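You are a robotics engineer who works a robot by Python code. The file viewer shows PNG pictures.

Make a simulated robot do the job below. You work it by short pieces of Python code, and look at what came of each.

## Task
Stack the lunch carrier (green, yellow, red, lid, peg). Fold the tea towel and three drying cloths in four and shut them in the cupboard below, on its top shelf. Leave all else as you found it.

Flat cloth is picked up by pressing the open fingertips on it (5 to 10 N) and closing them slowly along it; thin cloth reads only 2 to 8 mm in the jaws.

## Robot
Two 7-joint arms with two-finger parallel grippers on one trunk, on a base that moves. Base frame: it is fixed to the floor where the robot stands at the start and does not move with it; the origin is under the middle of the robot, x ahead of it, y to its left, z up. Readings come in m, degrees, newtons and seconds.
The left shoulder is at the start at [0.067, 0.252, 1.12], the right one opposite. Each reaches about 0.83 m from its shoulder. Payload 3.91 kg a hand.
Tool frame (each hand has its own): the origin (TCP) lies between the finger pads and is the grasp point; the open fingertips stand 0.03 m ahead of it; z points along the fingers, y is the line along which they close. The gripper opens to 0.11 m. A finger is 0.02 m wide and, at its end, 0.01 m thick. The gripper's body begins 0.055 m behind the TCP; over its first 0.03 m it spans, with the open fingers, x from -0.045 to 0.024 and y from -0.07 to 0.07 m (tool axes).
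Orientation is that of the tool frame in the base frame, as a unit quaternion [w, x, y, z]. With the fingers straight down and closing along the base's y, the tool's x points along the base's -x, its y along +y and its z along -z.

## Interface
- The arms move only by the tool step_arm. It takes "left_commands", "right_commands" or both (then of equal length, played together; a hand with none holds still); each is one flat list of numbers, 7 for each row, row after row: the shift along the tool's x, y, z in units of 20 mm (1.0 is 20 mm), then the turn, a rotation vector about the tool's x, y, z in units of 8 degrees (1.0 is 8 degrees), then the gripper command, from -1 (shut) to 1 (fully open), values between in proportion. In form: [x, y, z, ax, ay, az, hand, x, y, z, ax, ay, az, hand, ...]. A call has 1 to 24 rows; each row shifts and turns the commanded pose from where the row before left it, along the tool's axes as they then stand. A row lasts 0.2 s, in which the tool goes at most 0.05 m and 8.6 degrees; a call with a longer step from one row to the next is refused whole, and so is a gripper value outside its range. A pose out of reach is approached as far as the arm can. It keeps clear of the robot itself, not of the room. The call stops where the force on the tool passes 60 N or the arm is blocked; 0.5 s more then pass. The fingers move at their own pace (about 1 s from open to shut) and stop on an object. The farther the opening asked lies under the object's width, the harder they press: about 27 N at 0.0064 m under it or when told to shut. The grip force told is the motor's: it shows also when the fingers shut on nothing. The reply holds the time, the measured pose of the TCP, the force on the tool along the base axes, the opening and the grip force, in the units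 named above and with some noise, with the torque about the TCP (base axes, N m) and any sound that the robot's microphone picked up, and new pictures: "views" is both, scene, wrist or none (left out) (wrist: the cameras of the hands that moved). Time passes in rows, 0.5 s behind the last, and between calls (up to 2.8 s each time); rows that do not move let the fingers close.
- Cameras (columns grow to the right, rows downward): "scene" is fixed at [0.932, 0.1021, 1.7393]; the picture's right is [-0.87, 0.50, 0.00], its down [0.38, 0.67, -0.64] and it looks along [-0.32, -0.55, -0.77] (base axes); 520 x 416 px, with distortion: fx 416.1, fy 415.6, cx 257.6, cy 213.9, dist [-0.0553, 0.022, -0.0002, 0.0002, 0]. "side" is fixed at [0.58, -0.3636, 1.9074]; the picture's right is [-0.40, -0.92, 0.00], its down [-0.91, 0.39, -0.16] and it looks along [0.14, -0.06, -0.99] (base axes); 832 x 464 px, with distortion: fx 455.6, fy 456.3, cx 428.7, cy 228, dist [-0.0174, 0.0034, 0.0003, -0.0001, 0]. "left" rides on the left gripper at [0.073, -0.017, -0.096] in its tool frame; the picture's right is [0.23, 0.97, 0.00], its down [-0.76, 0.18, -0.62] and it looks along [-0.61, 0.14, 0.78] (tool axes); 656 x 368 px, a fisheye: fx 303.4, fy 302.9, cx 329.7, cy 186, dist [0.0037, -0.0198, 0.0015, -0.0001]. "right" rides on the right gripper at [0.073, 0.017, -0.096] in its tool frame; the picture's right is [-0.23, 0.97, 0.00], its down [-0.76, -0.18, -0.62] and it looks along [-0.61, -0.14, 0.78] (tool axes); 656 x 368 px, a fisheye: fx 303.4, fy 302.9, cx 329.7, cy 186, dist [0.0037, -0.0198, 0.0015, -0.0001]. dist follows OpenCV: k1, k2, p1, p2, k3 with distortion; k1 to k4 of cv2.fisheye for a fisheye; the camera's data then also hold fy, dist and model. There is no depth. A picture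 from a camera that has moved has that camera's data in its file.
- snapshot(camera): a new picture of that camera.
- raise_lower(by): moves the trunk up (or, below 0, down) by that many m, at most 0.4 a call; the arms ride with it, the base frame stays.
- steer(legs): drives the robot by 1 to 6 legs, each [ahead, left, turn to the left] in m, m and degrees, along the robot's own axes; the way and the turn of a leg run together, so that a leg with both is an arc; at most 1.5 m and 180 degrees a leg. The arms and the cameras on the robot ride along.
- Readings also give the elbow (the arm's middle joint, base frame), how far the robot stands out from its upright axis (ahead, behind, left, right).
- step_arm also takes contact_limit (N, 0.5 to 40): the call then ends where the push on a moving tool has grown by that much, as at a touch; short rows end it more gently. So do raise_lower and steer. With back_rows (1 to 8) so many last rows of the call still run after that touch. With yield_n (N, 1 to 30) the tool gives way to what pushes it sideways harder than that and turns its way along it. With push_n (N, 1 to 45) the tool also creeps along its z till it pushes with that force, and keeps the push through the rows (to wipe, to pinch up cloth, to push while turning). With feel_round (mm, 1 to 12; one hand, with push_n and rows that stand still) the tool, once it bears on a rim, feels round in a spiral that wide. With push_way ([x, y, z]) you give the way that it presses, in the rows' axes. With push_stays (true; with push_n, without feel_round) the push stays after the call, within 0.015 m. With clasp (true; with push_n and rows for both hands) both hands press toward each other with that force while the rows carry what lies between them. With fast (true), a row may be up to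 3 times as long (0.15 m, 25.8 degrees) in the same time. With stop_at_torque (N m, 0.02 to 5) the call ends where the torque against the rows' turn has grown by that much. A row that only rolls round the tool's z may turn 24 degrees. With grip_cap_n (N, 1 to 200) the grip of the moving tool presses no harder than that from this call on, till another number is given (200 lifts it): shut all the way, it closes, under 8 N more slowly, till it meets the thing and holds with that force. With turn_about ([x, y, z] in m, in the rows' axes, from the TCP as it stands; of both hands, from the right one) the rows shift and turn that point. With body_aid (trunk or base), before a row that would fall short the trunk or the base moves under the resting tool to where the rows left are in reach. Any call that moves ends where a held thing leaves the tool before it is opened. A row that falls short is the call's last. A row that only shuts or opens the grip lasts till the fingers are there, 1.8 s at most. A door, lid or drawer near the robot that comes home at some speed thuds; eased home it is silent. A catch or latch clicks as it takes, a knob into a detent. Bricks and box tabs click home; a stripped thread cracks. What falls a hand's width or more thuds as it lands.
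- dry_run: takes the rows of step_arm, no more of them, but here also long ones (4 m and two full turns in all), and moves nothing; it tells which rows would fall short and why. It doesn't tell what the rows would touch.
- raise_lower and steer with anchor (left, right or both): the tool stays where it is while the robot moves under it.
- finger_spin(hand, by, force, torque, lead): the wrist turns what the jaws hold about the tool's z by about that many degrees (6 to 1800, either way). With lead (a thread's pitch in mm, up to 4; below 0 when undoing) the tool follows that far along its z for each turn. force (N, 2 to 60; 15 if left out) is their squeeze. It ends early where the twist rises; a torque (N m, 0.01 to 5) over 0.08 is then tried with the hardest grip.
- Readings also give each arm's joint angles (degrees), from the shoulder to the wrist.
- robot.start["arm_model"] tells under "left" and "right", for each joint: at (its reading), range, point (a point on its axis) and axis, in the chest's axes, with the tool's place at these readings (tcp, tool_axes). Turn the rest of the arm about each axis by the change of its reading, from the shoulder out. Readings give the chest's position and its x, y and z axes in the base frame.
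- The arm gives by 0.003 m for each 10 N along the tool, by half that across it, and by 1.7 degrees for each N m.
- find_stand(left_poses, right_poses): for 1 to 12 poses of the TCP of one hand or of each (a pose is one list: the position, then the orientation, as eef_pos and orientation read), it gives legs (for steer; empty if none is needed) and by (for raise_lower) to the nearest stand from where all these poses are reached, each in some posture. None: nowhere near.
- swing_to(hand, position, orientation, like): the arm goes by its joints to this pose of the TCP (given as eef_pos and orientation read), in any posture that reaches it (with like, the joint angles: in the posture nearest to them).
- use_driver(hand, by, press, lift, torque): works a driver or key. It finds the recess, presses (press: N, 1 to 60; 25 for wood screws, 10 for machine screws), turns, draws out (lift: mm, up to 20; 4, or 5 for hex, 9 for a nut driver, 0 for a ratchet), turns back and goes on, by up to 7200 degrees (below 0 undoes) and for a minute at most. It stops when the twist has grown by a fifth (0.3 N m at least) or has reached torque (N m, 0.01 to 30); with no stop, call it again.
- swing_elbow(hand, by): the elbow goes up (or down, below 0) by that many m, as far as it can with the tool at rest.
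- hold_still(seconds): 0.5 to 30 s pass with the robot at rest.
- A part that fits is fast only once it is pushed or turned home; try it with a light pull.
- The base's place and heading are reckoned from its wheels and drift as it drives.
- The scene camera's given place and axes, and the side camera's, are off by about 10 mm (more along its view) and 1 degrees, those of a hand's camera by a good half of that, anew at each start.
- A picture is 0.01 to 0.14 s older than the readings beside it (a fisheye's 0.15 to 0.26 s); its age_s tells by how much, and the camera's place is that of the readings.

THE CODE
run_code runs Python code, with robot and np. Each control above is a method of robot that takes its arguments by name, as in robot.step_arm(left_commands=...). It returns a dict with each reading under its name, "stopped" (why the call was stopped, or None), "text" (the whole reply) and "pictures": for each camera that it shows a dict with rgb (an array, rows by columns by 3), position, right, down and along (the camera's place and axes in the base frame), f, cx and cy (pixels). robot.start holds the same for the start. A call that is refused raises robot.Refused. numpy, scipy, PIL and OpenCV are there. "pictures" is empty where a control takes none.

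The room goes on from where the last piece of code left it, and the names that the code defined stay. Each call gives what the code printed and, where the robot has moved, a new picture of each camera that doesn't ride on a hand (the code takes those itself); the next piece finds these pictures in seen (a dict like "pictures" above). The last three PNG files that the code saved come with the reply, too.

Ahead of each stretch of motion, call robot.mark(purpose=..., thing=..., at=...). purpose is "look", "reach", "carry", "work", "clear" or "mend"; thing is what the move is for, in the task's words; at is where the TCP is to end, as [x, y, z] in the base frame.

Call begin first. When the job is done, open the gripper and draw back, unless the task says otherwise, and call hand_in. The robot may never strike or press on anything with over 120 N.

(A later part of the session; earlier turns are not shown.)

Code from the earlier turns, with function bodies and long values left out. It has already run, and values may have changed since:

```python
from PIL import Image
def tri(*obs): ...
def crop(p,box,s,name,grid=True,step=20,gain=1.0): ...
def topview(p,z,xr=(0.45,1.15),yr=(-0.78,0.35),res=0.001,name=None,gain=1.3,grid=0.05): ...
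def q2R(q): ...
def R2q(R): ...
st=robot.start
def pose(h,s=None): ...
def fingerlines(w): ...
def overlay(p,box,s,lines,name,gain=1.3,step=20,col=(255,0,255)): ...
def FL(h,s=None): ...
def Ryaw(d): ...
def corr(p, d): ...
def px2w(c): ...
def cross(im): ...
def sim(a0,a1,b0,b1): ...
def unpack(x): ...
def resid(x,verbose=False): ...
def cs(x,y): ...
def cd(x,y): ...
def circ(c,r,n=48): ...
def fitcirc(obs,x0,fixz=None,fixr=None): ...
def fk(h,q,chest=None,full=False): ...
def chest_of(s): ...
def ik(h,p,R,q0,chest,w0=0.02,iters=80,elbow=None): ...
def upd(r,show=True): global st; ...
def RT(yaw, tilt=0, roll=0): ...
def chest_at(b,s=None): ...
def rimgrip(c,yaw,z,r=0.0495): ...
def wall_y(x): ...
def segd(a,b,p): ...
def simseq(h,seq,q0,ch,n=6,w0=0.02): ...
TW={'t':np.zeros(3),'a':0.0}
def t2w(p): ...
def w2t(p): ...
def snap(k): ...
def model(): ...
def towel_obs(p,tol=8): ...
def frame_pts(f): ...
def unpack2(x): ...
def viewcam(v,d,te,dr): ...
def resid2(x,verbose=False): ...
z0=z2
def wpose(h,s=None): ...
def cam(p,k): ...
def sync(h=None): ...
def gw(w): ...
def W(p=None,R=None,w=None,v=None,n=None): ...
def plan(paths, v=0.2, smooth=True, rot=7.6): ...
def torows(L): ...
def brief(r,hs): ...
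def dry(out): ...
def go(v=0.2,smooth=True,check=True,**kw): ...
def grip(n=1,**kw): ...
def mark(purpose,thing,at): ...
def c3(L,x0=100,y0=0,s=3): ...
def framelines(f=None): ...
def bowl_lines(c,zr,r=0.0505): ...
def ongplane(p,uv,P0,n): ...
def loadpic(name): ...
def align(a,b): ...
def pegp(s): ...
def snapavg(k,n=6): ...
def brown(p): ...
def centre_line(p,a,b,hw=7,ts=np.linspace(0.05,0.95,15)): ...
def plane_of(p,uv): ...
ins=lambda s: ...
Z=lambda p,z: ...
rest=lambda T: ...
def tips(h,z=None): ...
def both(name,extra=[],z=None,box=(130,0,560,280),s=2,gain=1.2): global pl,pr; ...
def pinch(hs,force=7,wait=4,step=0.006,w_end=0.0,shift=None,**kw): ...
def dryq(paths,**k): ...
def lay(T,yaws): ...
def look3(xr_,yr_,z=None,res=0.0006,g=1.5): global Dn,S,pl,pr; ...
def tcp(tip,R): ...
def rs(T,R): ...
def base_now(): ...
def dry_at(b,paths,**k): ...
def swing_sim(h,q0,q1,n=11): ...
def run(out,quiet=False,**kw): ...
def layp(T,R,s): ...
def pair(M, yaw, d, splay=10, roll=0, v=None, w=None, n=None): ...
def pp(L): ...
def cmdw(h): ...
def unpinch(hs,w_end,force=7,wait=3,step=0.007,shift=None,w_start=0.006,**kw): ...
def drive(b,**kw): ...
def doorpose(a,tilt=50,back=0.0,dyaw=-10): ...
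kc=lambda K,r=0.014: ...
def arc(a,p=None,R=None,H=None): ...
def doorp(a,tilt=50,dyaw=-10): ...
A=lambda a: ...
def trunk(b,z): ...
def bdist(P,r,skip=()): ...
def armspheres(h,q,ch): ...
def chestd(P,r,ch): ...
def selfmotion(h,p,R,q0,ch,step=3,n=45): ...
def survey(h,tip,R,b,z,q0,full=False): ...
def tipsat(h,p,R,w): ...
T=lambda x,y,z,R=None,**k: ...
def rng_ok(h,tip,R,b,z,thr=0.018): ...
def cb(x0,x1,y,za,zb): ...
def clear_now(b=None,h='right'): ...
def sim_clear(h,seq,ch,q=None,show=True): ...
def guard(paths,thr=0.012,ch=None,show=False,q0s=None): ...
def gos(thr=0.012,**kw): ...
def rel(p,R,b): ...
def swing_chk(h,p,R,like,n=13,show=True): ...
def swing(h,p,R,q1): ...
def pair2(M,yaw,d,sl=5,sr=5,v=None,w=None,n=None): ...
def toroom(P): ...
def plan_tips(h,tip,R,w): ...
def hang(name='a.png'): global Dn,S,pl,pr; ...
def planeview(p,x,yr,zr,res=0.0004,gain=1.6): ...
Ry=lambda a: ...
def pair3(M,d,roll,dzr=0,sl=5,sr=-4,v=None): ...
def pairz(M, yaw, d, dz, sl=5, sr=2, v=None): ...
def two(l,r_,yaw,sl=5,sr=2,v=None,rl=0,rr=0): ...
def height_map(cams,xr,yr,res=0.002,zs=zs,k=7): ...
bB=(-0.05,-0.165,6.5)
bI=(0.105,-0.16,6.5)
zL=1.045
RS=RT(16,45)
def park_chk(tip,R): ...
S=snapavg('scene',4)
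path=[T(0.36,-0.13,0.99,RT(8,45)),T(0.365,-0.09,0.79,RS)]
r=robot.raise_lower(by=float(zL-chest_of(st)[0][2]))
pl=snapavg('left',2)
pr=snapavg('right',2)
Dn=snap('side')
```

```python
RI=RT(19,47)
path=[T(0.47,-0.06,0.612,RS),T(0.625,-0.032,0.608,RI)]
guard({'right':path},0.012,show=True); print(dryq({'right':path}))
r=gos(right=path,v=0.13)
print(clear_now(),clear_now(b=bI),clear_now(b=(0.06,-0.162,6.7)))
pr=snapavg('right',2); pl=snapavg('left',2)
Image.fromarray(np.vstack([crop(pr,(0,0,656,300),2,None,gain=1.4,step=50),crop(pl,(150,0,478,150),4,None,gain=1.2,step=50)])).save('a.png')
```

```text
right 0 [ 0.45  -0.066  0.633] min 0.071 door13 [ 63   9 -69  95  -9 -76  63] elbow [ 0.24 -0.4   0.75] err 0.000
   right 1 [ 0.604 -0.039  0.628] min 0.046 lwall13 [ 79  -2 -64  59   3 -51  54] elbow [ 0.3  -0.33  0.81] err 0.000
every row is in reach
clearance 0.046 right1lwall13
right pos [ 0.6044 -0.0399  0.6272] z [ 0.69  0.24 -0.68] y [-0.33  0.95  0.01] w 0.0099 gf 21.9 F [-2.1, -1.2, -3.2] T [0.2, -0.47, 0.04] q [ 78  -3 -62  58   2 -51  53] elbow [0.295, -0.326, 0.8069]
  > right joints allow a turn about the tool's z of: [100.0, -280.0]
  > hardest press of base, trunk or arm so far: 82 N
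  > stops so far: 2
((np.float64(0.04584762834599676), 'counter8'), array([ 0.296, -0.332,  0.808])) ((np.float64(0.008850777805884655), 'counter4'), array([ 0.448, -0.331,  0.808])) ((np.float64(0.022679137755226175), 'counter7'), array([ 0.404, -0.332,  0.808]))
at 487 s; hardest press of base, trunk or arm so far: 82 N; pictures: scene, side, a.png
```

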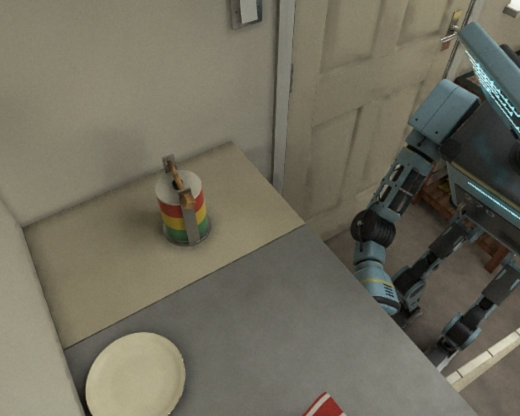

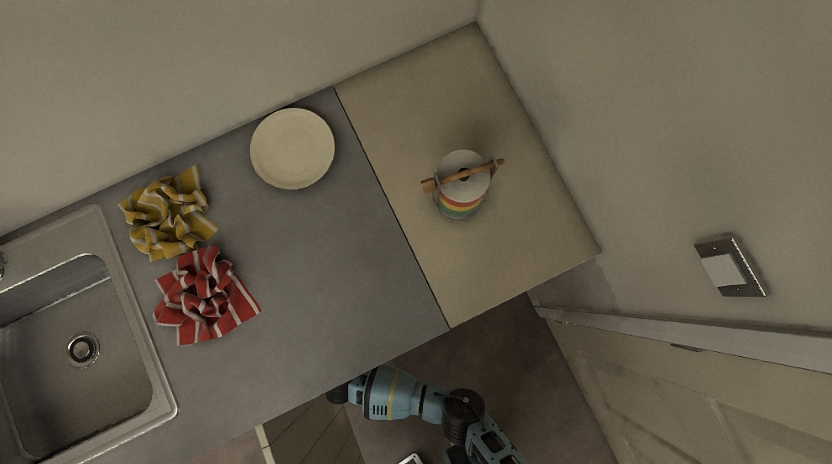

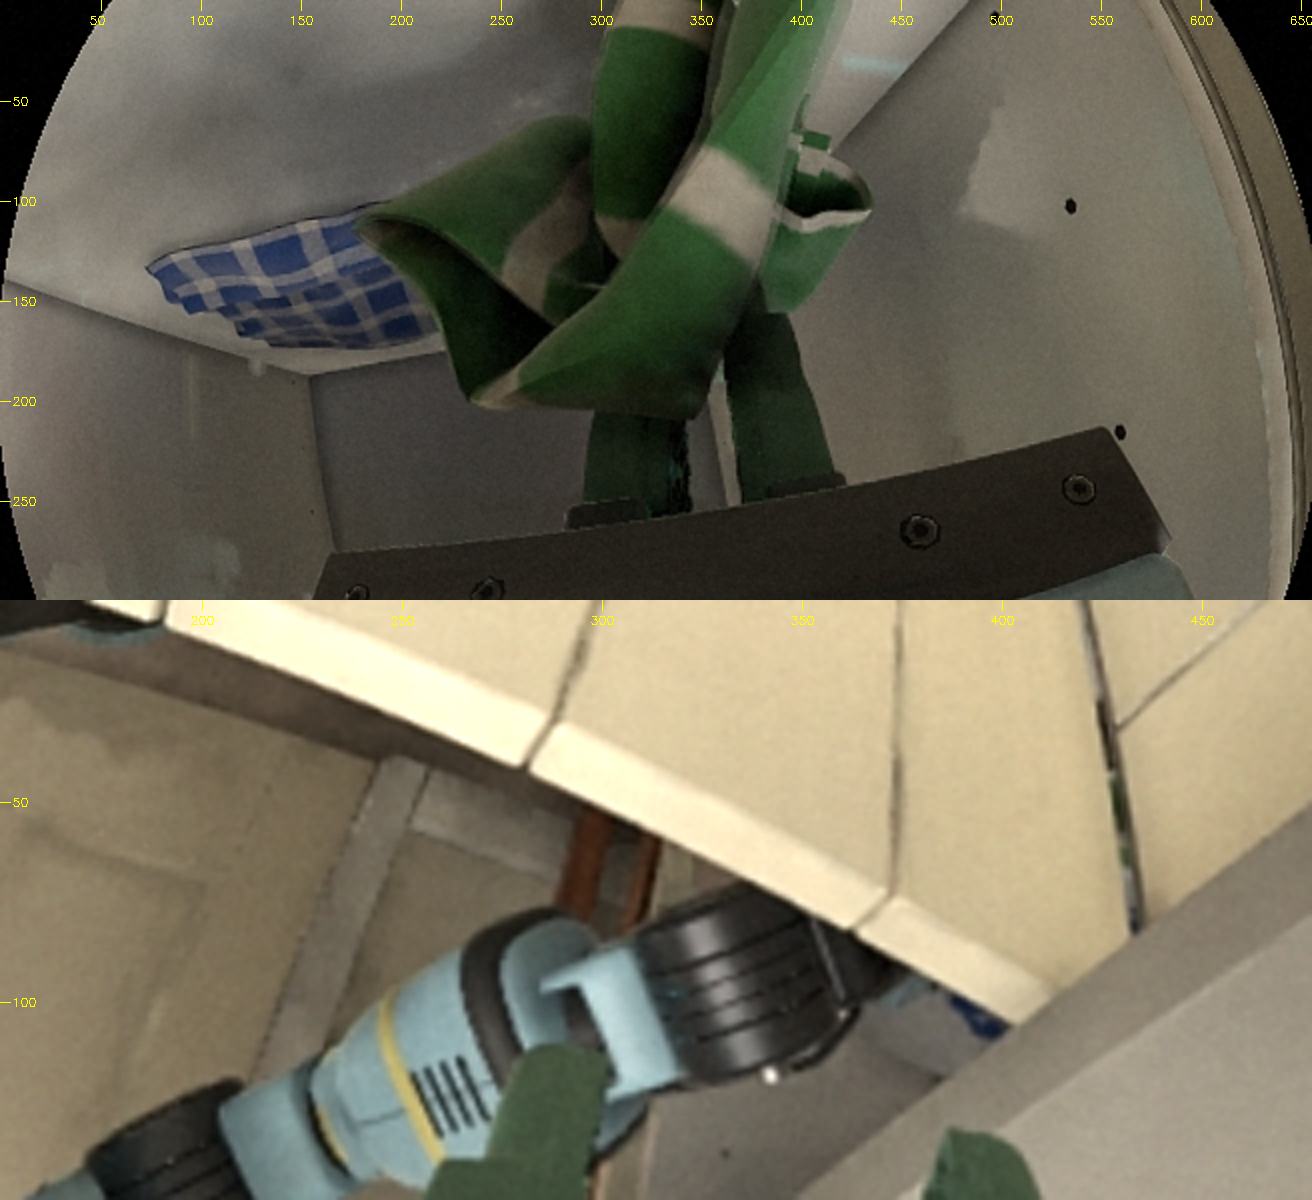

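```python
r=robot.swing_elbow(hand='right',by=-0.028); upd(r,False); brief(r,['right'])
for b in (None,(0.06,-0.162,6.7),(0.09,-0.161,6.6),bI): print(b,clear_now(b=b))
p,R=wpose('right'); b0=base_now()
for b in ((0.09,-0.161,6.6),bI):
    Q=Ryaw(b[2]-b0[2]); pn=Q@(p-[b0[0],b0[1],0])+[b[0],b[1],0]; print('tip at',(pn+0.03*(Q@R)[:,2]).round(3))
    ch=chest_at([*w2t([b[0],b[1],0])[:2],b[2]-TW['a']])
    sim_clear('right',[(pn+[0.0,0.005,-0.068],Q@R)],ch)
```

```text
right pos [ 0.6044 -0.0398  0.627 ] z [ 0.69  0.24 -0.68] y [-0.33  0.94  0.  ] w 0.0099 gf 21.5 F [-2.3, -1.1, -3.3] T [0.18, -0.48, 0.03] q [ 70  -9 -43  58  -9 -51  38] elbow [0.2589, -0.3001, 0.784]
  > hardest press of base, trunk or arm so far: 82 N
  > stops so far: 2
None ((np.float64(0.045899159790056855), 'lwall13'), array([ 0.26 , -0.306,  0.783]))
(0.06, -0.162, 6.7) ((np.float64(0.0338457726678459), 'counter8'), array([ 0.368, -0.305,  0.783]))
(0.09, -0.161, 6.6) ((np.float64(0.0338457726678459), 'counter8'), array([ 0.397, -0.305,  0.783]))
(0.105, -0.16, 6.5) ((np.float64(0.0338457726678459), 'counter8'), array([ 0.412, -0.304,  0.783]))
tip at [ 0.764 -0.033  0.607]
    [ 0.744 -0.035  0.559] min 0.031 shelf11 end 0.031 shelf11 chest 0.014 [ 72 -13 -44  38 -15 -36  45] err 0.000
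tip at [ 0.78  -0.033  0.607]
    [ 0.759 -0.036  0.559] min 0.031 shelf11 end 0.031 shelf11 chest 0.014 [ 72 -13 -44  38 -15 -36  45] err 0.000
at 489 s; hardest press of base, trunk or arm so far: 82 N; pictures: scene, side
```

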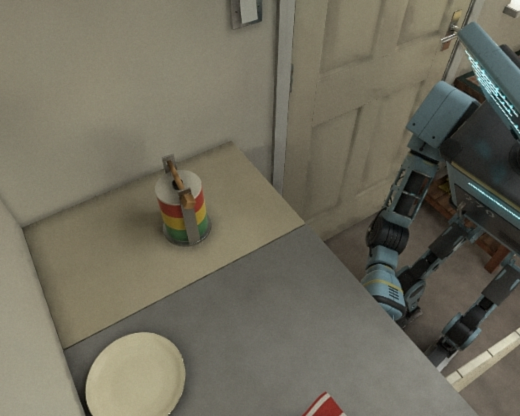

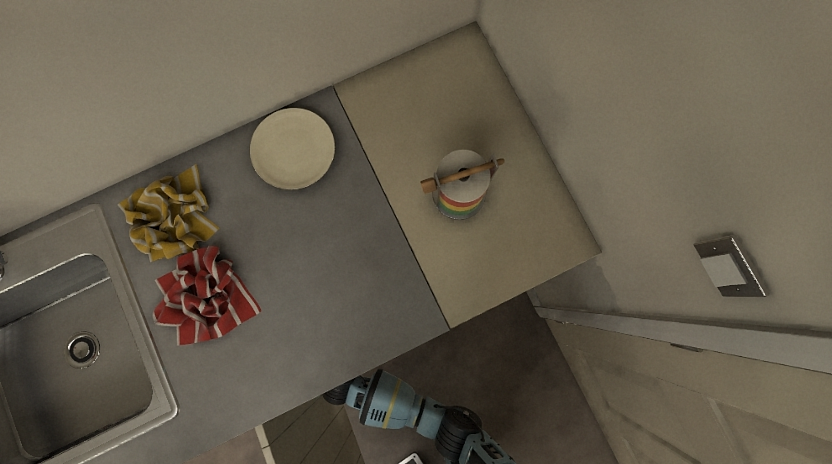

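```python
r=drive((0.105,-0.161,base_now()[2]),contact_limit=15)
print('leant' in r['text'])
p,R=wpose('right'); print((p+0.03*R[:,2]).round(3),clear_now(),clear_now(h='left'),st['right_ft_force'])
pr=snapavg('right',2); pl=snapavg('left',2)
Image.fromarray(crop(pr,(0,0,656,300),2,None,gain=1.4,step=50)).save('a.png')
Image.fromarray(topview(pr,0.524,(0.62,1.1),(-0.38,0.14),0.0007,None,gain=1.6)).save('b.png')
```

```text
stopped None base [ 0.1001 -0.1582  6.6303]
  > hardest press of base, trunk or arm so far: 82 N
  > stops so far: 2
False
[ 0.776 -0.03   0.606] ((np.float64(0.033290980729249034), 'counter8'), array([ 0.411, -0.303,  0.784])) ((np.float64(0.07545919999999981), 'door0'), array([0.304, 0.394, 0.988])) [-1.9, -1.2, -3.6]
at 493 s; hardest press of base, trunk or arm so far: 82 N; pictures: scene, side, a.png, b.png
```

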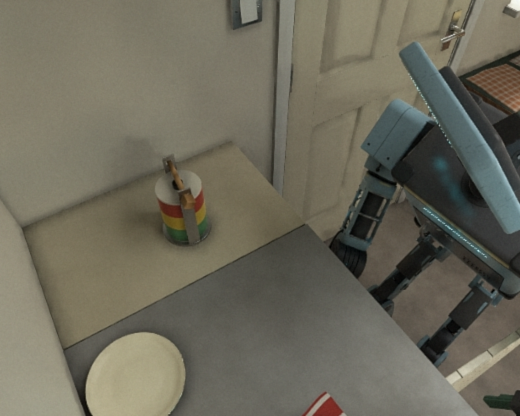

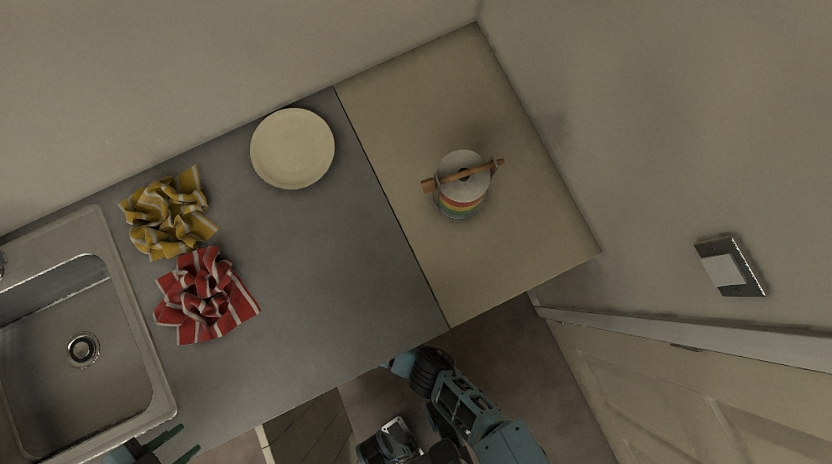

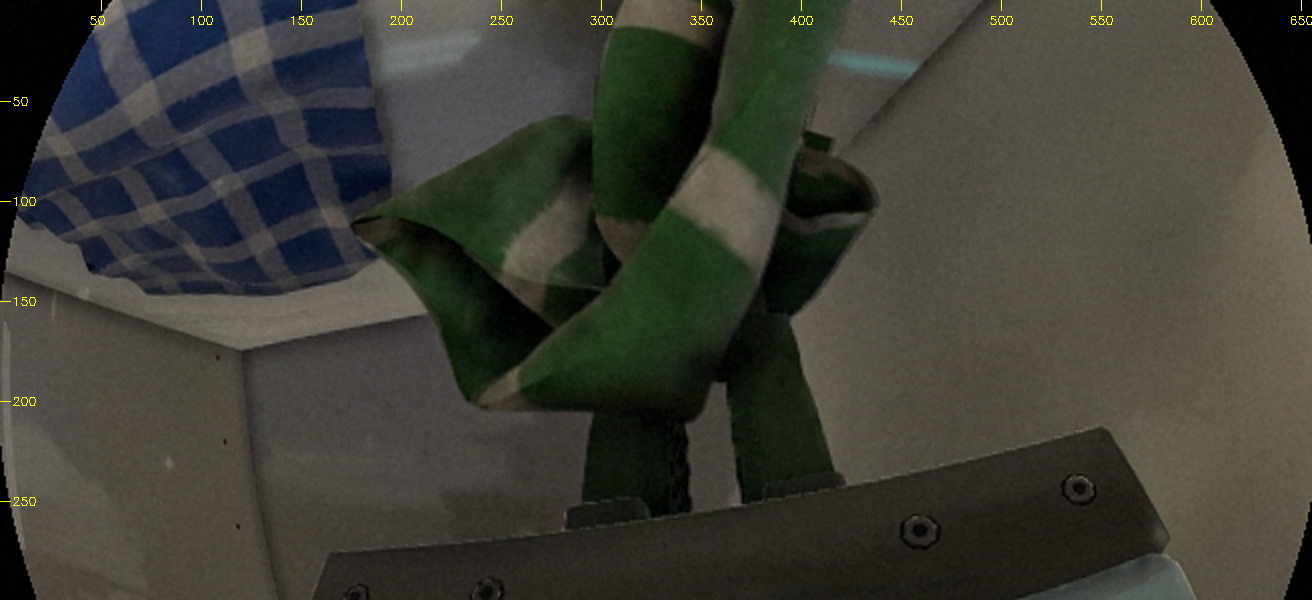

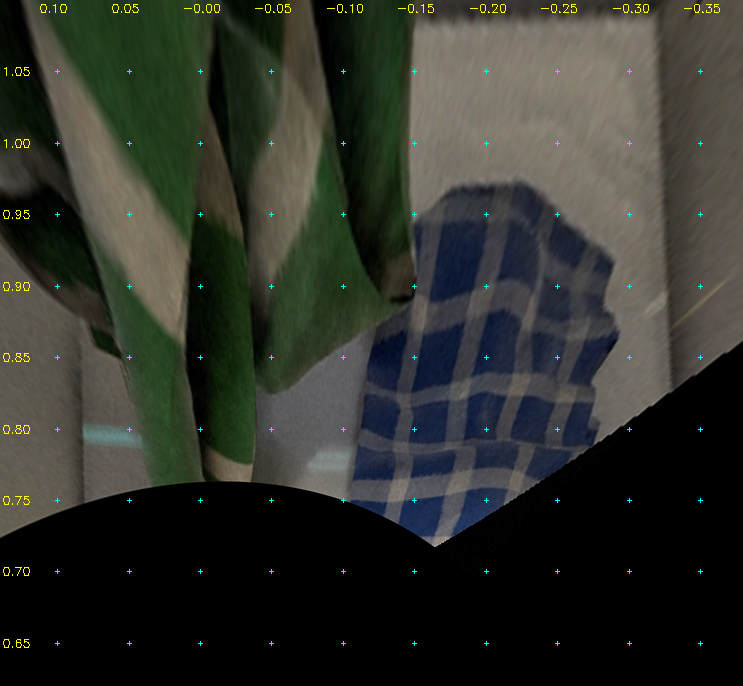

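```python
RD=RT(13,45)
path=[T(0.776,-0.002,0.598,RT(16,46),v=0.06),T(0.776,-0.018,0.573,RD,v=0.04),T(0.774,-0.031,0.549,RD,v=0.04)]
guard({'right':path},0.012,show=True); print(dryq({'right':path}))
r=gos(right=path)
pr=snapavg('right',2)
Image.fromarray(crop(pr,(0,0,656,300),2,None,gain=1.8,step=50)).save('a.png')
```

```text
right 0 [ 0.755 -0.008  0.619] min 0.017 lwall13 [ 73 -15 -43  47 -14 -49  45] elbow [ 0.41 -0.27  0.8 ] err 0.000
   right 1 [ 0.755 -0.023  0.594] min 0.023 lwall13 [ 73 -15 -42  43 -16 -47  49] elbow [ 0.41 -0.27  0.8 ] err 0.000
   right 2 [ 0.753 -0.036  0.57 ] min 0.035 lwall13 [ 72 -14 -43  41 -17 -43  50] elbow [ 0.41 -0.27  0.8 ] err 0.000
every row is in reach
clearance 0.017 right0lwall13
right pos [ 0.7534 -0.0356  0.5705] z [ 0.69  0.16 -0.71] y [-0.23  0.97 -0.  ] w 0.0098 gf 21.6 F [-1.9, -1.2, -2.7] T [0.17, -0.43, 0.08] q [ 72 -15 -42  39 -18 -43  51] elbow [0.409, -0.2619, 0.8]
  > right joints allow a turn about the tool's z of: [30.0, -270.0]
  > hardest press of base, trunk or arm so far: 82 N
  > stops so far: 2
at 497 s; hardest press of base, trunk or arm so far: 82 N; pictures: scene, side, a.png
```

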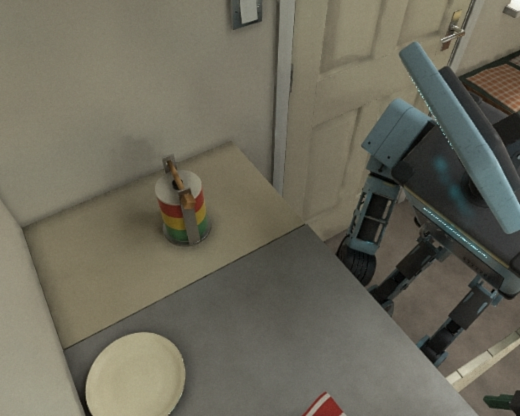

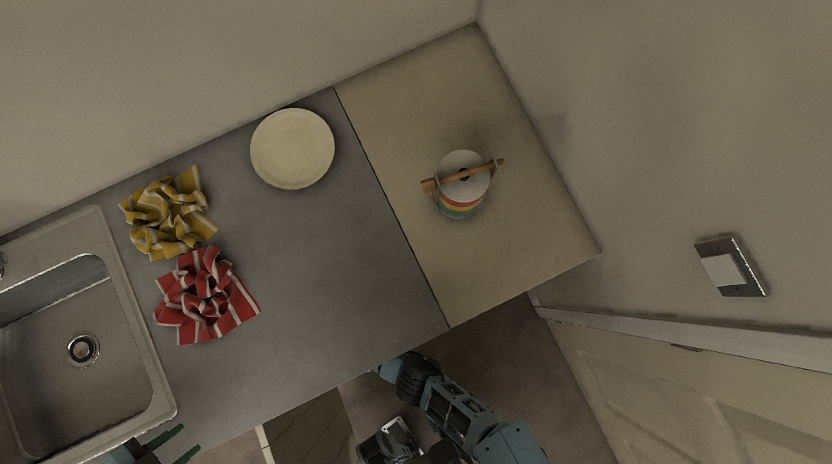

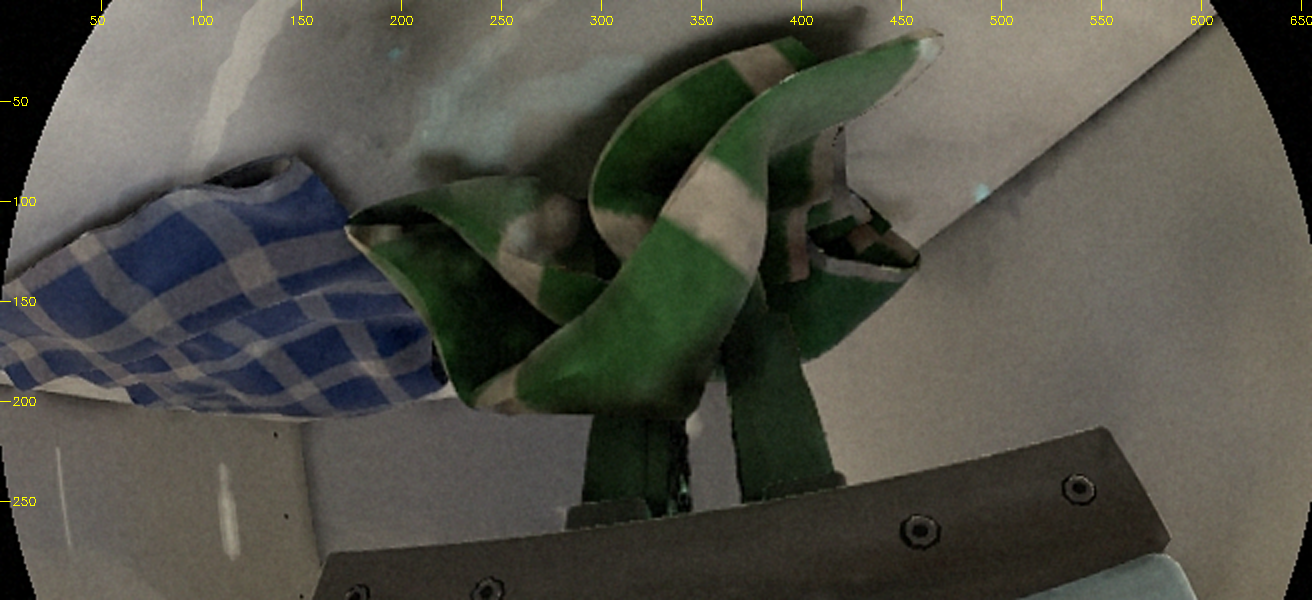

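```python
PWD=list(RD.T@np.array([0,0,-1.]))
r=gos(right=[T(0.774,-0.031,0.541,RD,v=0.04)],thr=0.0)
r=unpinch(['right'],0.084,force=7,w_start=0.012,step=0.008,shift={'right':(0,0.012,0)},push_way=PWD)
mark('clear','green drying cloth',tcp((0.70,-0.045,0.595),RD))
path=[T(0.768,-0.022,0.572,RD,v=0.07),T(0.73,-0.035,0.598,RD,v=0.1)]
guard({'right':path},0.0,show=True)
r=gos(right=path)
pr=snapavg('right',3)
Image.fromarray(crop(pr,(0,0,656,300),2,None,gain=1.8,step=50)).save('a.png')
```

```text
clearance 0.037 right0lwall13
right pos [ 0.7528 -0.0356  0.5626] z [ 0.69  0.16 -0.7 ] y [-0.23  0.97 -0.  ] w 0.0099 gf 22.4 F [-1.9, -1.4, -1.9] T [0.21, -0.45, 0.11] q [ 73 -16 -42  36 -20 -41  52] elbow [0.41, -0.2581, 0.8029]
  > right joints allow a turn about the tool's z of: [20.0, -270.0]
  > hardest press of base, trunk or arm so far: 82 N
  > stops so far: 2
right pos [ 0.7525 -0.0244  0.5587] z [ 0.69  0.16 -0.71] y [-0.23  0.97  0.  ] w 0.0846 gf 0.2 F [-2.2, -1.2, -2.8] T [0.18, -0.48, 0.08] q [ 78 -18 -52  27 -15 -38  59] elbow [0.4211, -0.2451, 0.8231]
  > right joints allow a turn about the tool's z of: [10.0, -260.0]
  > hardest press of base, trunk or arm so far: 82 N
  > stops so far: 2
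   right 0 [ 0.747 -0.027  0.593] min 0.027 lwall13 [ 73 -11 -51  47 -11 -49  53] elbow [ 0.42 -0.28  0.8 ] err 0.000
   right 1 [ 0.709 -0.04   0.619] min 0.038 lwall13 [ 67  -5 -51  68 -11 -61  51] elbow [ 0.4  -0.32  0.77] err 0.000
clearance 0.027 right0lwall13
right pos [ 0.7092 -0.0394  0.6231] z [ 0.69  0.16 -0.71] y [-0.23  0.97 -0.  ] w 0.0846 gf 0.2 F [-1.8, -1.2, -3.1] T [0.19, -0.44, 0.07] q [ 67  -7 -51  67 -12 -62  50] elbow [0.395, -0.3109, 0.769]
  > right joints allow a turn about the tool's z of: [60.0, -290.0]
  > hardest press of base, trunk or arm so far: 82 N
  > stops so far: 2
at 503 s; hardest press of base, trunk or arm so far: 82 N; pictures: scene, side, a.png
```

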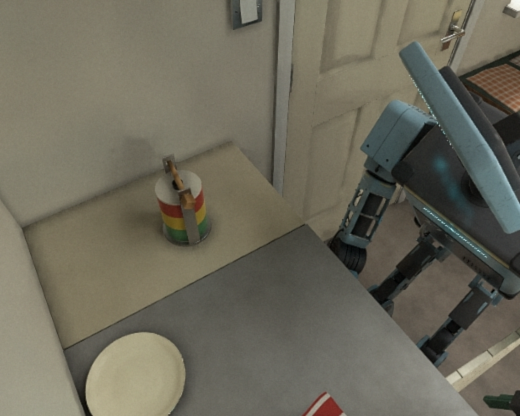

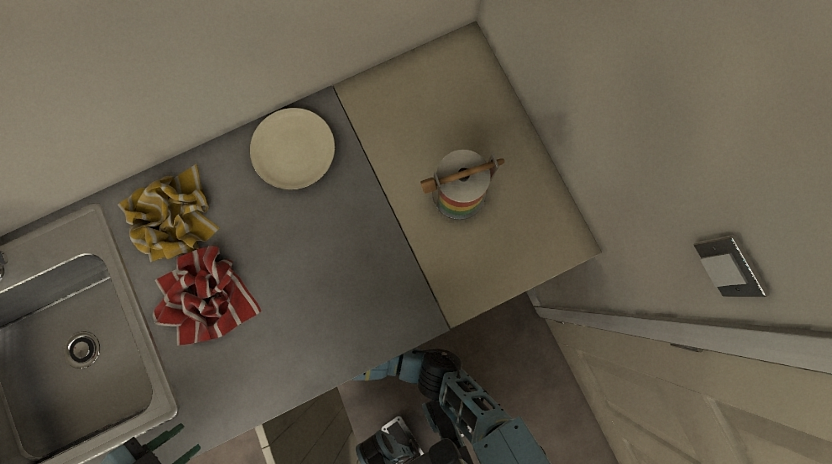

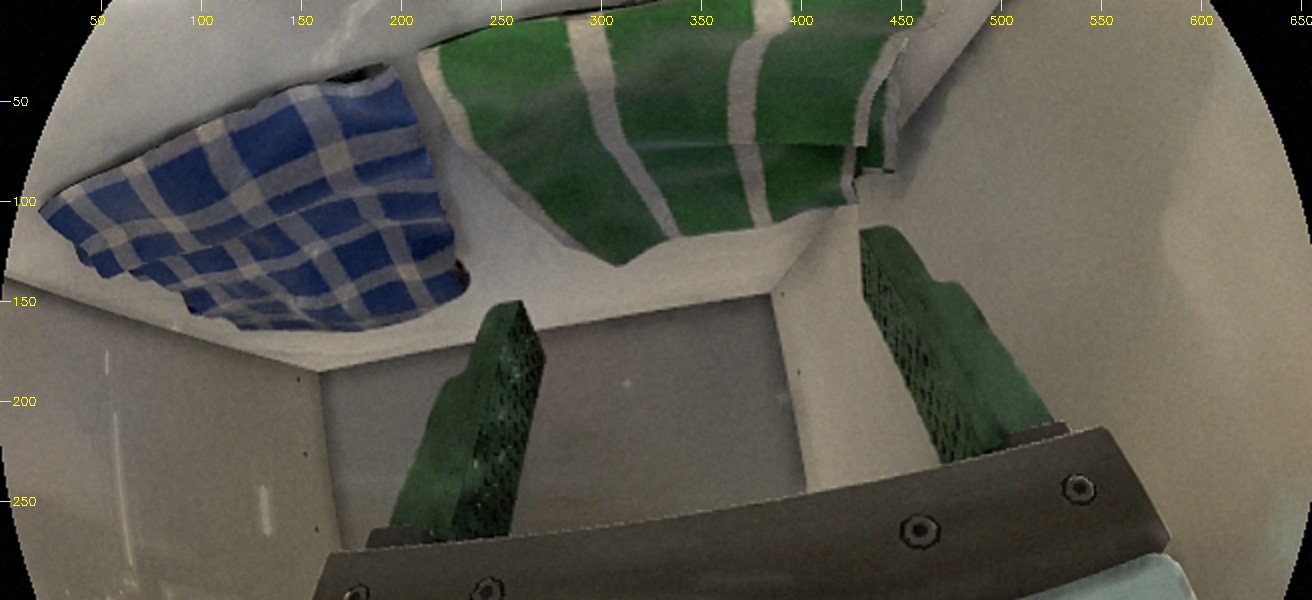

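```python
for x in (0.1,0.05,0.0,-0.05): print(x,clear_now(b=(x,-0.162,6.6)))
mark('clear','green drying cloth',tcp((0.37,-0.09,0.61),RS))
r=drive((-0.05,-0.164,base_now()[2])); print('leant' in r['text'])
pr=snapavg('right',4); prG=pr
Image.fromarray(crop(pr,(100,0,530,220),3,None,gain=1.7,step=50)).save('a.png')
Image.fromarray(topview(pr,0.532,(0.55,1.0),(-0.36,0.12),0.0006,None,gain=1.6)).save('b.png')
```

```text
0.1 ((np.float64(0.03756895859062877), 'counter8'), array([ 0.396, -0.322,  0.769]))
0.05 ((np.float64(0.03838663034949581), 'counter8'), array([ 0.346, -0.322,  0.769]))
0.0 ((np.float64(0.04268498419778261), 'lwall13'), array([ 0.296, -0.322,  0.769]))
-0.05 ((np.float64(0.04187773735957303), 'lwall13'), array([ 0.246, -0.322,  0.769]))
stopped None base [-0.0514 -0.1664  6.8303]
  > hardest press of base, trunk or arm so far: 82 N
  > stops so far: 2
False
at 505 s; hardest press of base, trunk or arm so far: 82 N; pictures: scene, side, a.png, b.png
```

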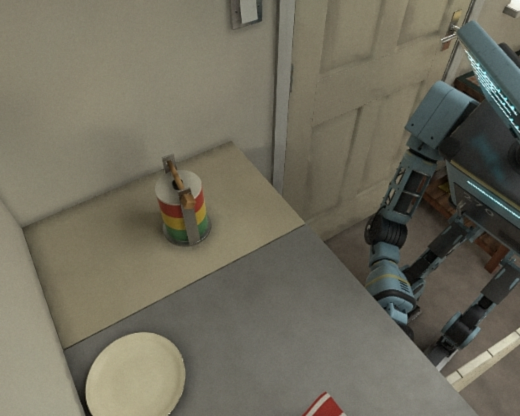

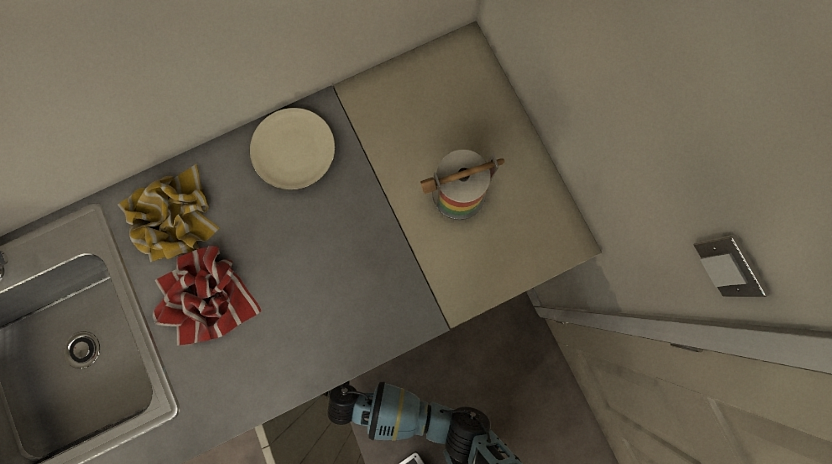

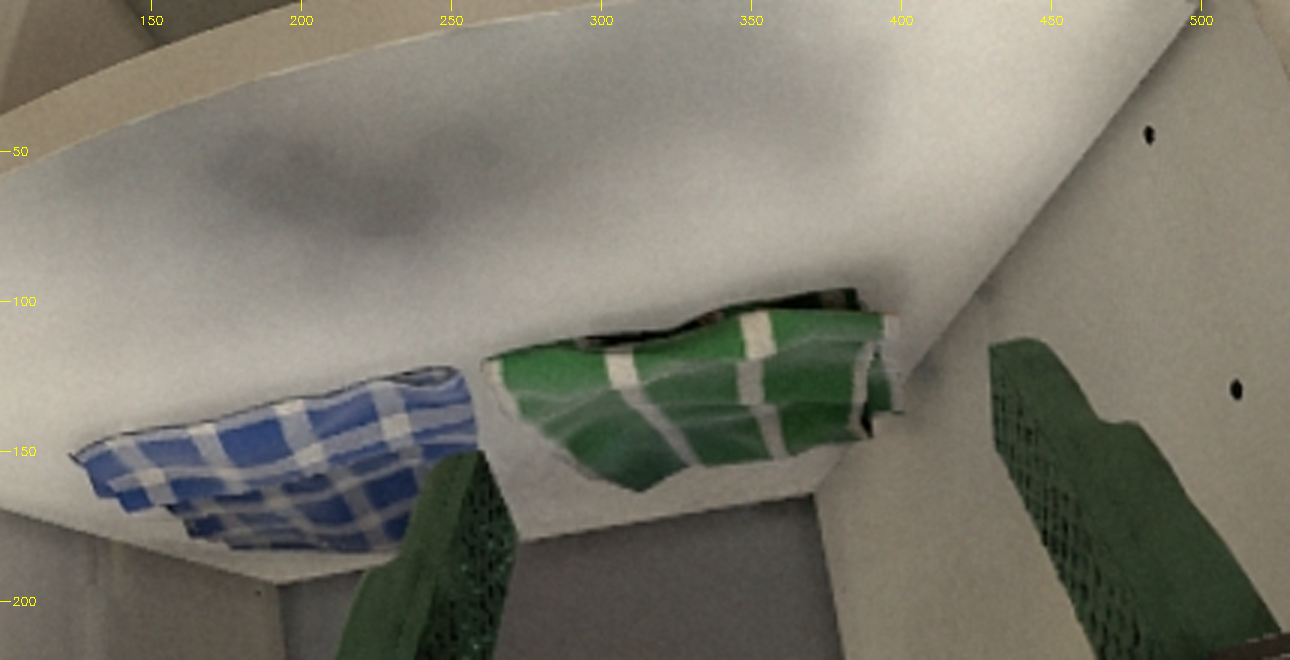

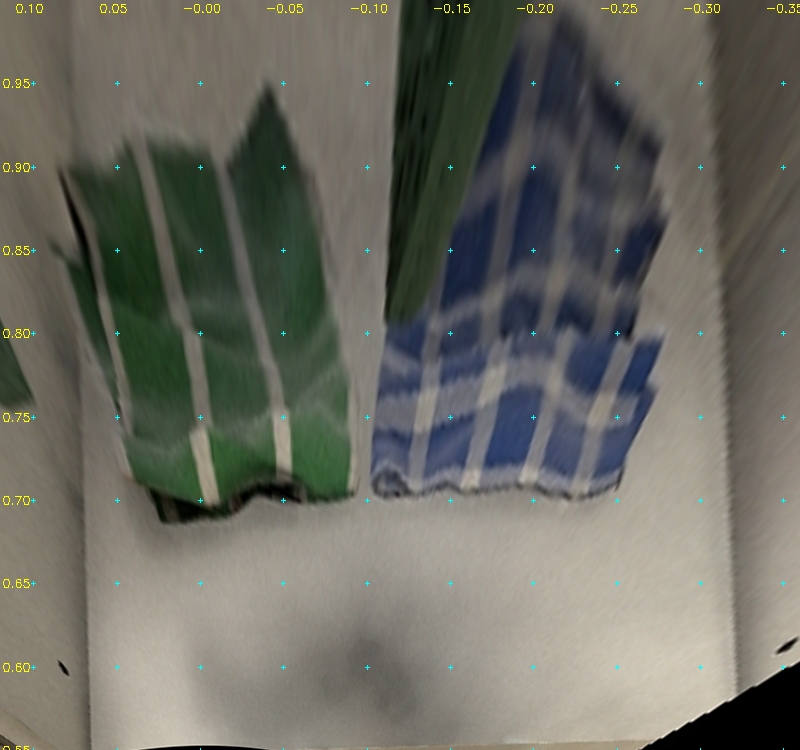

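```python
Dn=snapavg('side',8)
Image.fromarray(topview(Dn,z0+0.004,(0.64,1.08),(-0.08,0.24),0.00035,None,gain=1.9)).save('a.png')
for b in ((0.184,-0.157,3.4),(0.19,-0.16,6.5)):
    ch=trunk(b,1.2087)
    for h,tip,R,qq in (('right',(0.715,-0.012,0.914),RT(92,8),[110,10,-90,70,100,-90,-40]),('right',(0.715,-0.012,0.914),RT(92,16),[110,10,-90,70,100,-90,-40]),('left',(0.715,0.14,0.914),RT(-100,5),[115,40,-90,90,100,-80,-40])):
        q,ep,er,_=ik(h,tcp(tip,R),R,qq,ch,w0=0.0); print(b,h,q.round(),round(ep,4),bdist(*armspheres(h,q,ch)))
```

```text
(0.184, -0.157, 3.4) right [103.  -9. -94.  52.  91. -77. -28.] 0.0 (np.float64(0.07832001629235799), 'counter13')
(0.184, -0.157, 3.4) right [100.  -3. -90.  59.  90. -72. -27.] 0.0 (np.float64(0.07649366113263426), 'counter13')
(0.184, -0.157, 3.4) left [106.  44. -96.  84.  93. -79. -63.] 0.0 (np.float64(0.07845177155769503), 'counter14')
(0.19, -0.16, 6.5) right [103.  -4. -94.  59.  90. -76. -23.] 0.0 (np.float64(0.07832001618348952), 'counter13')
(0.19, -0.16, 6.5) right [101.   2. -90.  66.  89. -71. -23.] 0.0 (np.float64(0.07649366113900893), 'counter13')
(0.19, -0.16, 6.5) left [106.  40. -96.  82.  93. -79. -65.] 0.0 (np.float64(0.07845177149659169), 'counter14')
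at 505 s; hardest press of base, trunk or arm so far: 82 N; pictures: a.png
```

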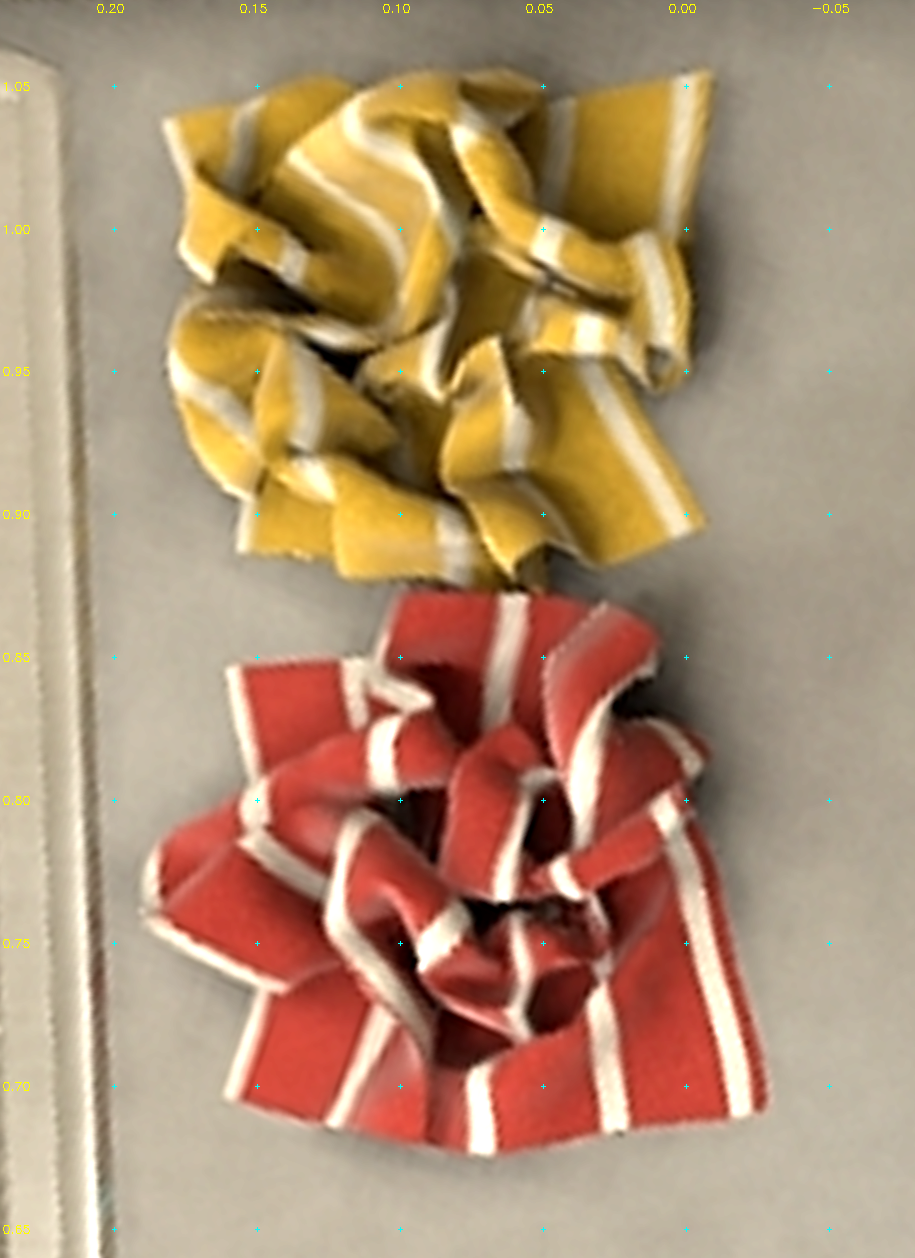

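```python
path=[T(0.48,-0.07,0.602,RT(14,44)),T(0.385,-0.10,0.62,RT(18,40),w=0.031)]
guard({'right':path},0.012,show=True)
r=gos(right=path,v=0.18)
r=robot.raise_lower(by=float(1.212-chest_of(st)[0][2])); upd(r,False); sync(); brief(r,['left','right']); print(r['stopped'],chest_of(st)[0],'leant' in r['text'])
Rp_=[T(0.385,-0.10,0.92,RT(45,30)),T(0.42,-0.06,1.03,RT(95,12))]
Lp=[T(0.41,0.15,1.13,RT(-85,18)),T(0.45,0.16,1.04,RT(-103,7),w=0.026)]
guard(dict(left=Lp,right=Rp_),None,show=True); print(dryq(dict(left=Lp,right=Rp_)))
```

```text
right 0 [ 0.46  -0.075  0.624] min 0.054 door13 [ 54   3 -54  93 -16 -73  51] elbow [ 0.18 -0.38  0.73] err 0.000
   right 1 [ 0.367 -0.106  0.643] min 0.088 door13 [ 45  10 -58 113 -15 -84  48] elbow [ 0.14 -0.42  0.71] err 0.000
clearance 0.054 right0door13
right pos [ 0.3666 -0.1056  0.6425] z [ 0.61  0.2  -0.77] y [-0.31  0.95  0.  ] w 0.0305 gf 0.1 F [-1.9, -1.0, -2.6] T [0.18, -0.41, 0.03] q [ 45   8 -58 112 -16 -84  48] elbow [0.1399, -0.413, 0.71]
  > right joints allow a turn about the tool's z of: [70.0, -300.0]
  > hardest press of base, trunk or arm so far: 82 N
  > stops so far: 2
left pos [0.3595 0.1607 1.1963] z [ 0.15 -0.46 -0.88] y [ 0.95  0.32 -0.01] w 0.0395 gf 0.1 F [-0.2, -0.9, 0.2] T [0.11, -0.04, 0.06] q [  86   51  -29  106  102 -110  -23] elbow [0.14, 0.369, 1.1459]
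right pos [ 0.3673 -0.1057  0.8085] z [ 0.61  0.2  -0.77] y [-0.31  0.95  0.  ] w 0.0305 gf 0.0 F [-1.8, -1.2, -2.6] T [0.19, -0.4, 0.06] q [ 37   9 -60 106 -10 -81  51] elbow [0.1412, -0.4193, 0.8949]
  > hardest press of base, trunk or arm so far: 82 N
  > stops so far: 2
None [-0.0307 -0.1571  1.2123] False
   left 0 [0.409 0.159 1.159] min 0.265 door0 [  94   44  -44   94   95 -113  -42] elbow [0.18 0.34 1.16] err 0.000
   left 1 [0.451 0.164 1.07 ] min 0.204 counter13 [  92   39  -54   86   81 -111  -68] elbow [0.2  0.32 1.14] err 0.000
   right 0 [ 0.374 -0.111  0.946] min 0.094 counter14 [  54   12  -50  118   27 -100   25] elbow [ 0.23 -0.43  0.95] err 0.000
   right 1 [ 0.421 -0.066  1.059] min 0.126 counter14 [  84    1  -49   87   62 -113  -19] elbow [ 0.32 -0.35  1.08] err 0.000
every row is in reach
at 510 s; hardest press of base, trunk or arm so far: 82 N; pictures: scene, side
```

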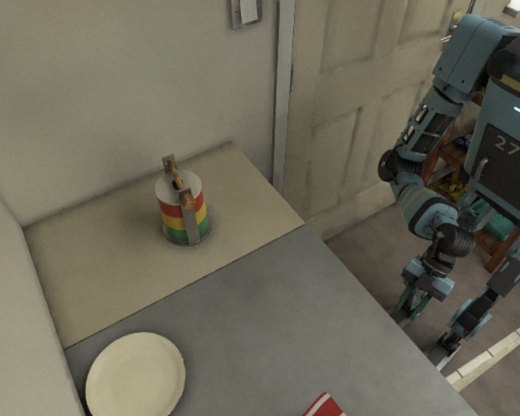

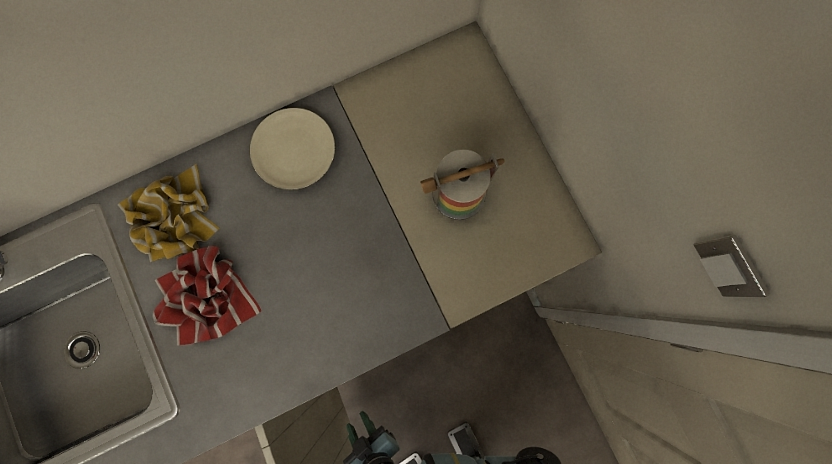

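```python
RRr=RT(101,12); RLr=RT(-105,7)
pRr=tcp((0.44,-0.035,1.02),RRr); pLr=tcp((0.45,0.17,1.03),RLr)
qR1,_=swing_chk('right',pRr,RRr,[112,0,-90,80,100,-88,-25])
qL1,_=swing_chk('left',pLr,RLr,[118,48,-88,92,104,-86,-58],n=5)
```

```text
0.00 [ 0.365 -0.098  0.811] [ 0.61  0.2  -0.77] elbow [ 0.14 -0.42  0.9 ] 0.094 counter15
  0.08 [ 0.374 -0.078  0.817] [ 0.55  0.25 -0.8 ] elbow [ 0.17 -0.41  0.91] 0.084 counter15
  0.17 [ 0.381 -0.062  0.826] [ 0.49  0.28 -0.83] elbow [ 0.2  -0.41  0.93] 0.072 counter14
  0.25 [ 0.388 -0.05   0.837] [ 0.42  0.3  -0.86] elbow [ 0.23 -0.4   0.95] 0.056 counter14
  0.33 [ 0.395 -0.041  0.849] [ 0.36  0.3  -0.88] elbow [ 0.26 -0.39  0.97] 0.043 counter14
  0.42 [ 0.402 -0.035  0.864] [ 0.3   0.29 -0.91] elbow [ 0.28 -0.39  1.  ] 0.036 counter14
  0.50 [ 0.409 -0.032  0.882] [ 0.24  0.28 -0.93] elbow [ 0.3  -0.38  1.02] 0.031 counter15
  0.58 [ 0.416 -0.03   0.902] [ 0.19  0.26 -0.95] elbow [ 0.32 -0.38  1.05] 0.024 counter15
  0.67 [ 0.422 -0.03   0.926] [ 0.13  0.24 -0.96] elbow [ 0.33 -0.38  1.09] 0.019 counter15
  0.75 [ 0.428 -0.031  0.952] [ 0.09  0.22 -0.97] elbow [ 0.34 -0.37  1.12] 0.020 counter15
  0.83 [ 0.433 -0.032  0.982] [ 0.04  0.21 -0.98] elbow [ 0.35 -0.37  1.15] 0.035 counter15
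  0.92 [ 0.437 -0.033  1.015] [-0.    0.2  -0.98] elbow [ 0.35 -0.37  1.19] 0.062 counter15
  1.00 [ 0.44  -0.033  1.051] [-0.04  0.2  -0.98] elbow [ 0.35 -0.36  1.22] 0.095 counter15
right q1 [111.   5. -88.  75.  97. -82. -24.] err 0.0000 worst 0.019 counter15
  0.00 [0.356 0.168 1.194] [ 0.15 -0.45 -0.88] elbow [0.14 0.37 1.15] 0.256 counter15
  0.25 [0.385 0.147 1.164] [ 0.07 -0.41 -0.91] elbow [0.15 0.36 1.17] 0.218 counter15
  0.50 [0.41  0.139 1.129] [ 0.02 -0.34 -0.94] elbow [0.17 0.36 1.19] 0.176 counter15
  0.75 [0.431 0.15  1.092] [-0.01 -0.24 -0.97] elbow [0.18 0.35 1.21] 0.134 counter15
  1.00 [0.448 0.18  1.058] [-0.03 -0.12 -0.99] elbow [0.18 0.34 1.23] 0.097 counter15
left q1 [115.  46. -92.  86. 101. -90. -72.] err 0.0000 worst 0.097 counter15
at 510 s; hardest press of base, trunk or arm so far: 82 N; pictures: none, as the robot has not moved
```

```python
pRr=tcp((0.385,-0.045,1.03),RRr); pLr=tcp((0.41,0.175,1.04),RLr)
qR1,wR=swing_chk('right',pRr,RRr,[114,8,-90,88,100,-85,-18],show=False)
qL1,wL=swing_chk('left',pLr,RLr,[118,52,-88,96,104,-86,-62],show=False)
assert wR>0.045 and wL>0.05
mark('reach','red drying cloth',(0.712,-0.012,0.945))
swing('left',pLr,RLr,qL1); swing('right',pRr,RRr,qR1)
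bW=(0.184,-0.158,4.5)
print(clear_now(b=bW),clear_now(b=bW,h='left'))
r=drive(bW); print('leant' in r['text'])
for h in ('left','right'):
    p,R=wpose(h); print(h,(p+0.03*R[:,2]).round(3))
look3((0.6,0.92),(-0.1,0.26),z=z0+0.003,res=0.0005)
```

```text
right q1 [114.   9. -89.  90.  98. -80. -14.] err 0.0000 worst 0.048 counter15
left q1 [116.  53. -92.  96. 101. -91. -68.] err 0.0000 worst 0.119 counter15
left pos [0.4108 0.178  1.0702] z [-0.03 -0.12 -0.99] y [ 0.97 -0.26 -0.  ] w 0.0395 gf 0.1 F [0.7, -0.5, 0.7] T [0.06, 0.11, 0.02] q [113  52 -88  96 100 -93 -68] elbow [0.151, 0.3661, 1.2261]
  > hardest press of base, trunk or arm so far: 82 N
  > stops so far: 2
right pos [ 0.3864 -0.0508  1.06  ] z [-0.04  0.21 -0.98] y [-0.98 -0.19 -0.  ] w 0.0305 gf 0.1 F [-0.5, 0.0, 0.1] T [-0.01, -0.07, -0.01] q [112   9 -86  90  96 -82 -13] elbow [0.3521, -0.388, 1.2241]
  > hardest press of base, trunk or arm so far: 82 N
  > stops so far: 2
((np.float64(0.10538584886513191), 'carrier4'), array([ 0.579, -0.402,  1.224])) ((np.float64(0.20277312958774943), 'counter13'), array([0.412, 0.36 , 1.224]))
stopped None base [ 0.1814 -0.154   4.7303]
  > hardest press of base, trunk or arm so far: 82 N
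  > stops so far: 2
False
left [0.656 0.168 1.04 ]
right [ 0.624 -0.051  1.03 ]
at 518 s; hardest press of base, trunk or arm so far: 82 N; pictures: scene, side, a.png, b.png
```

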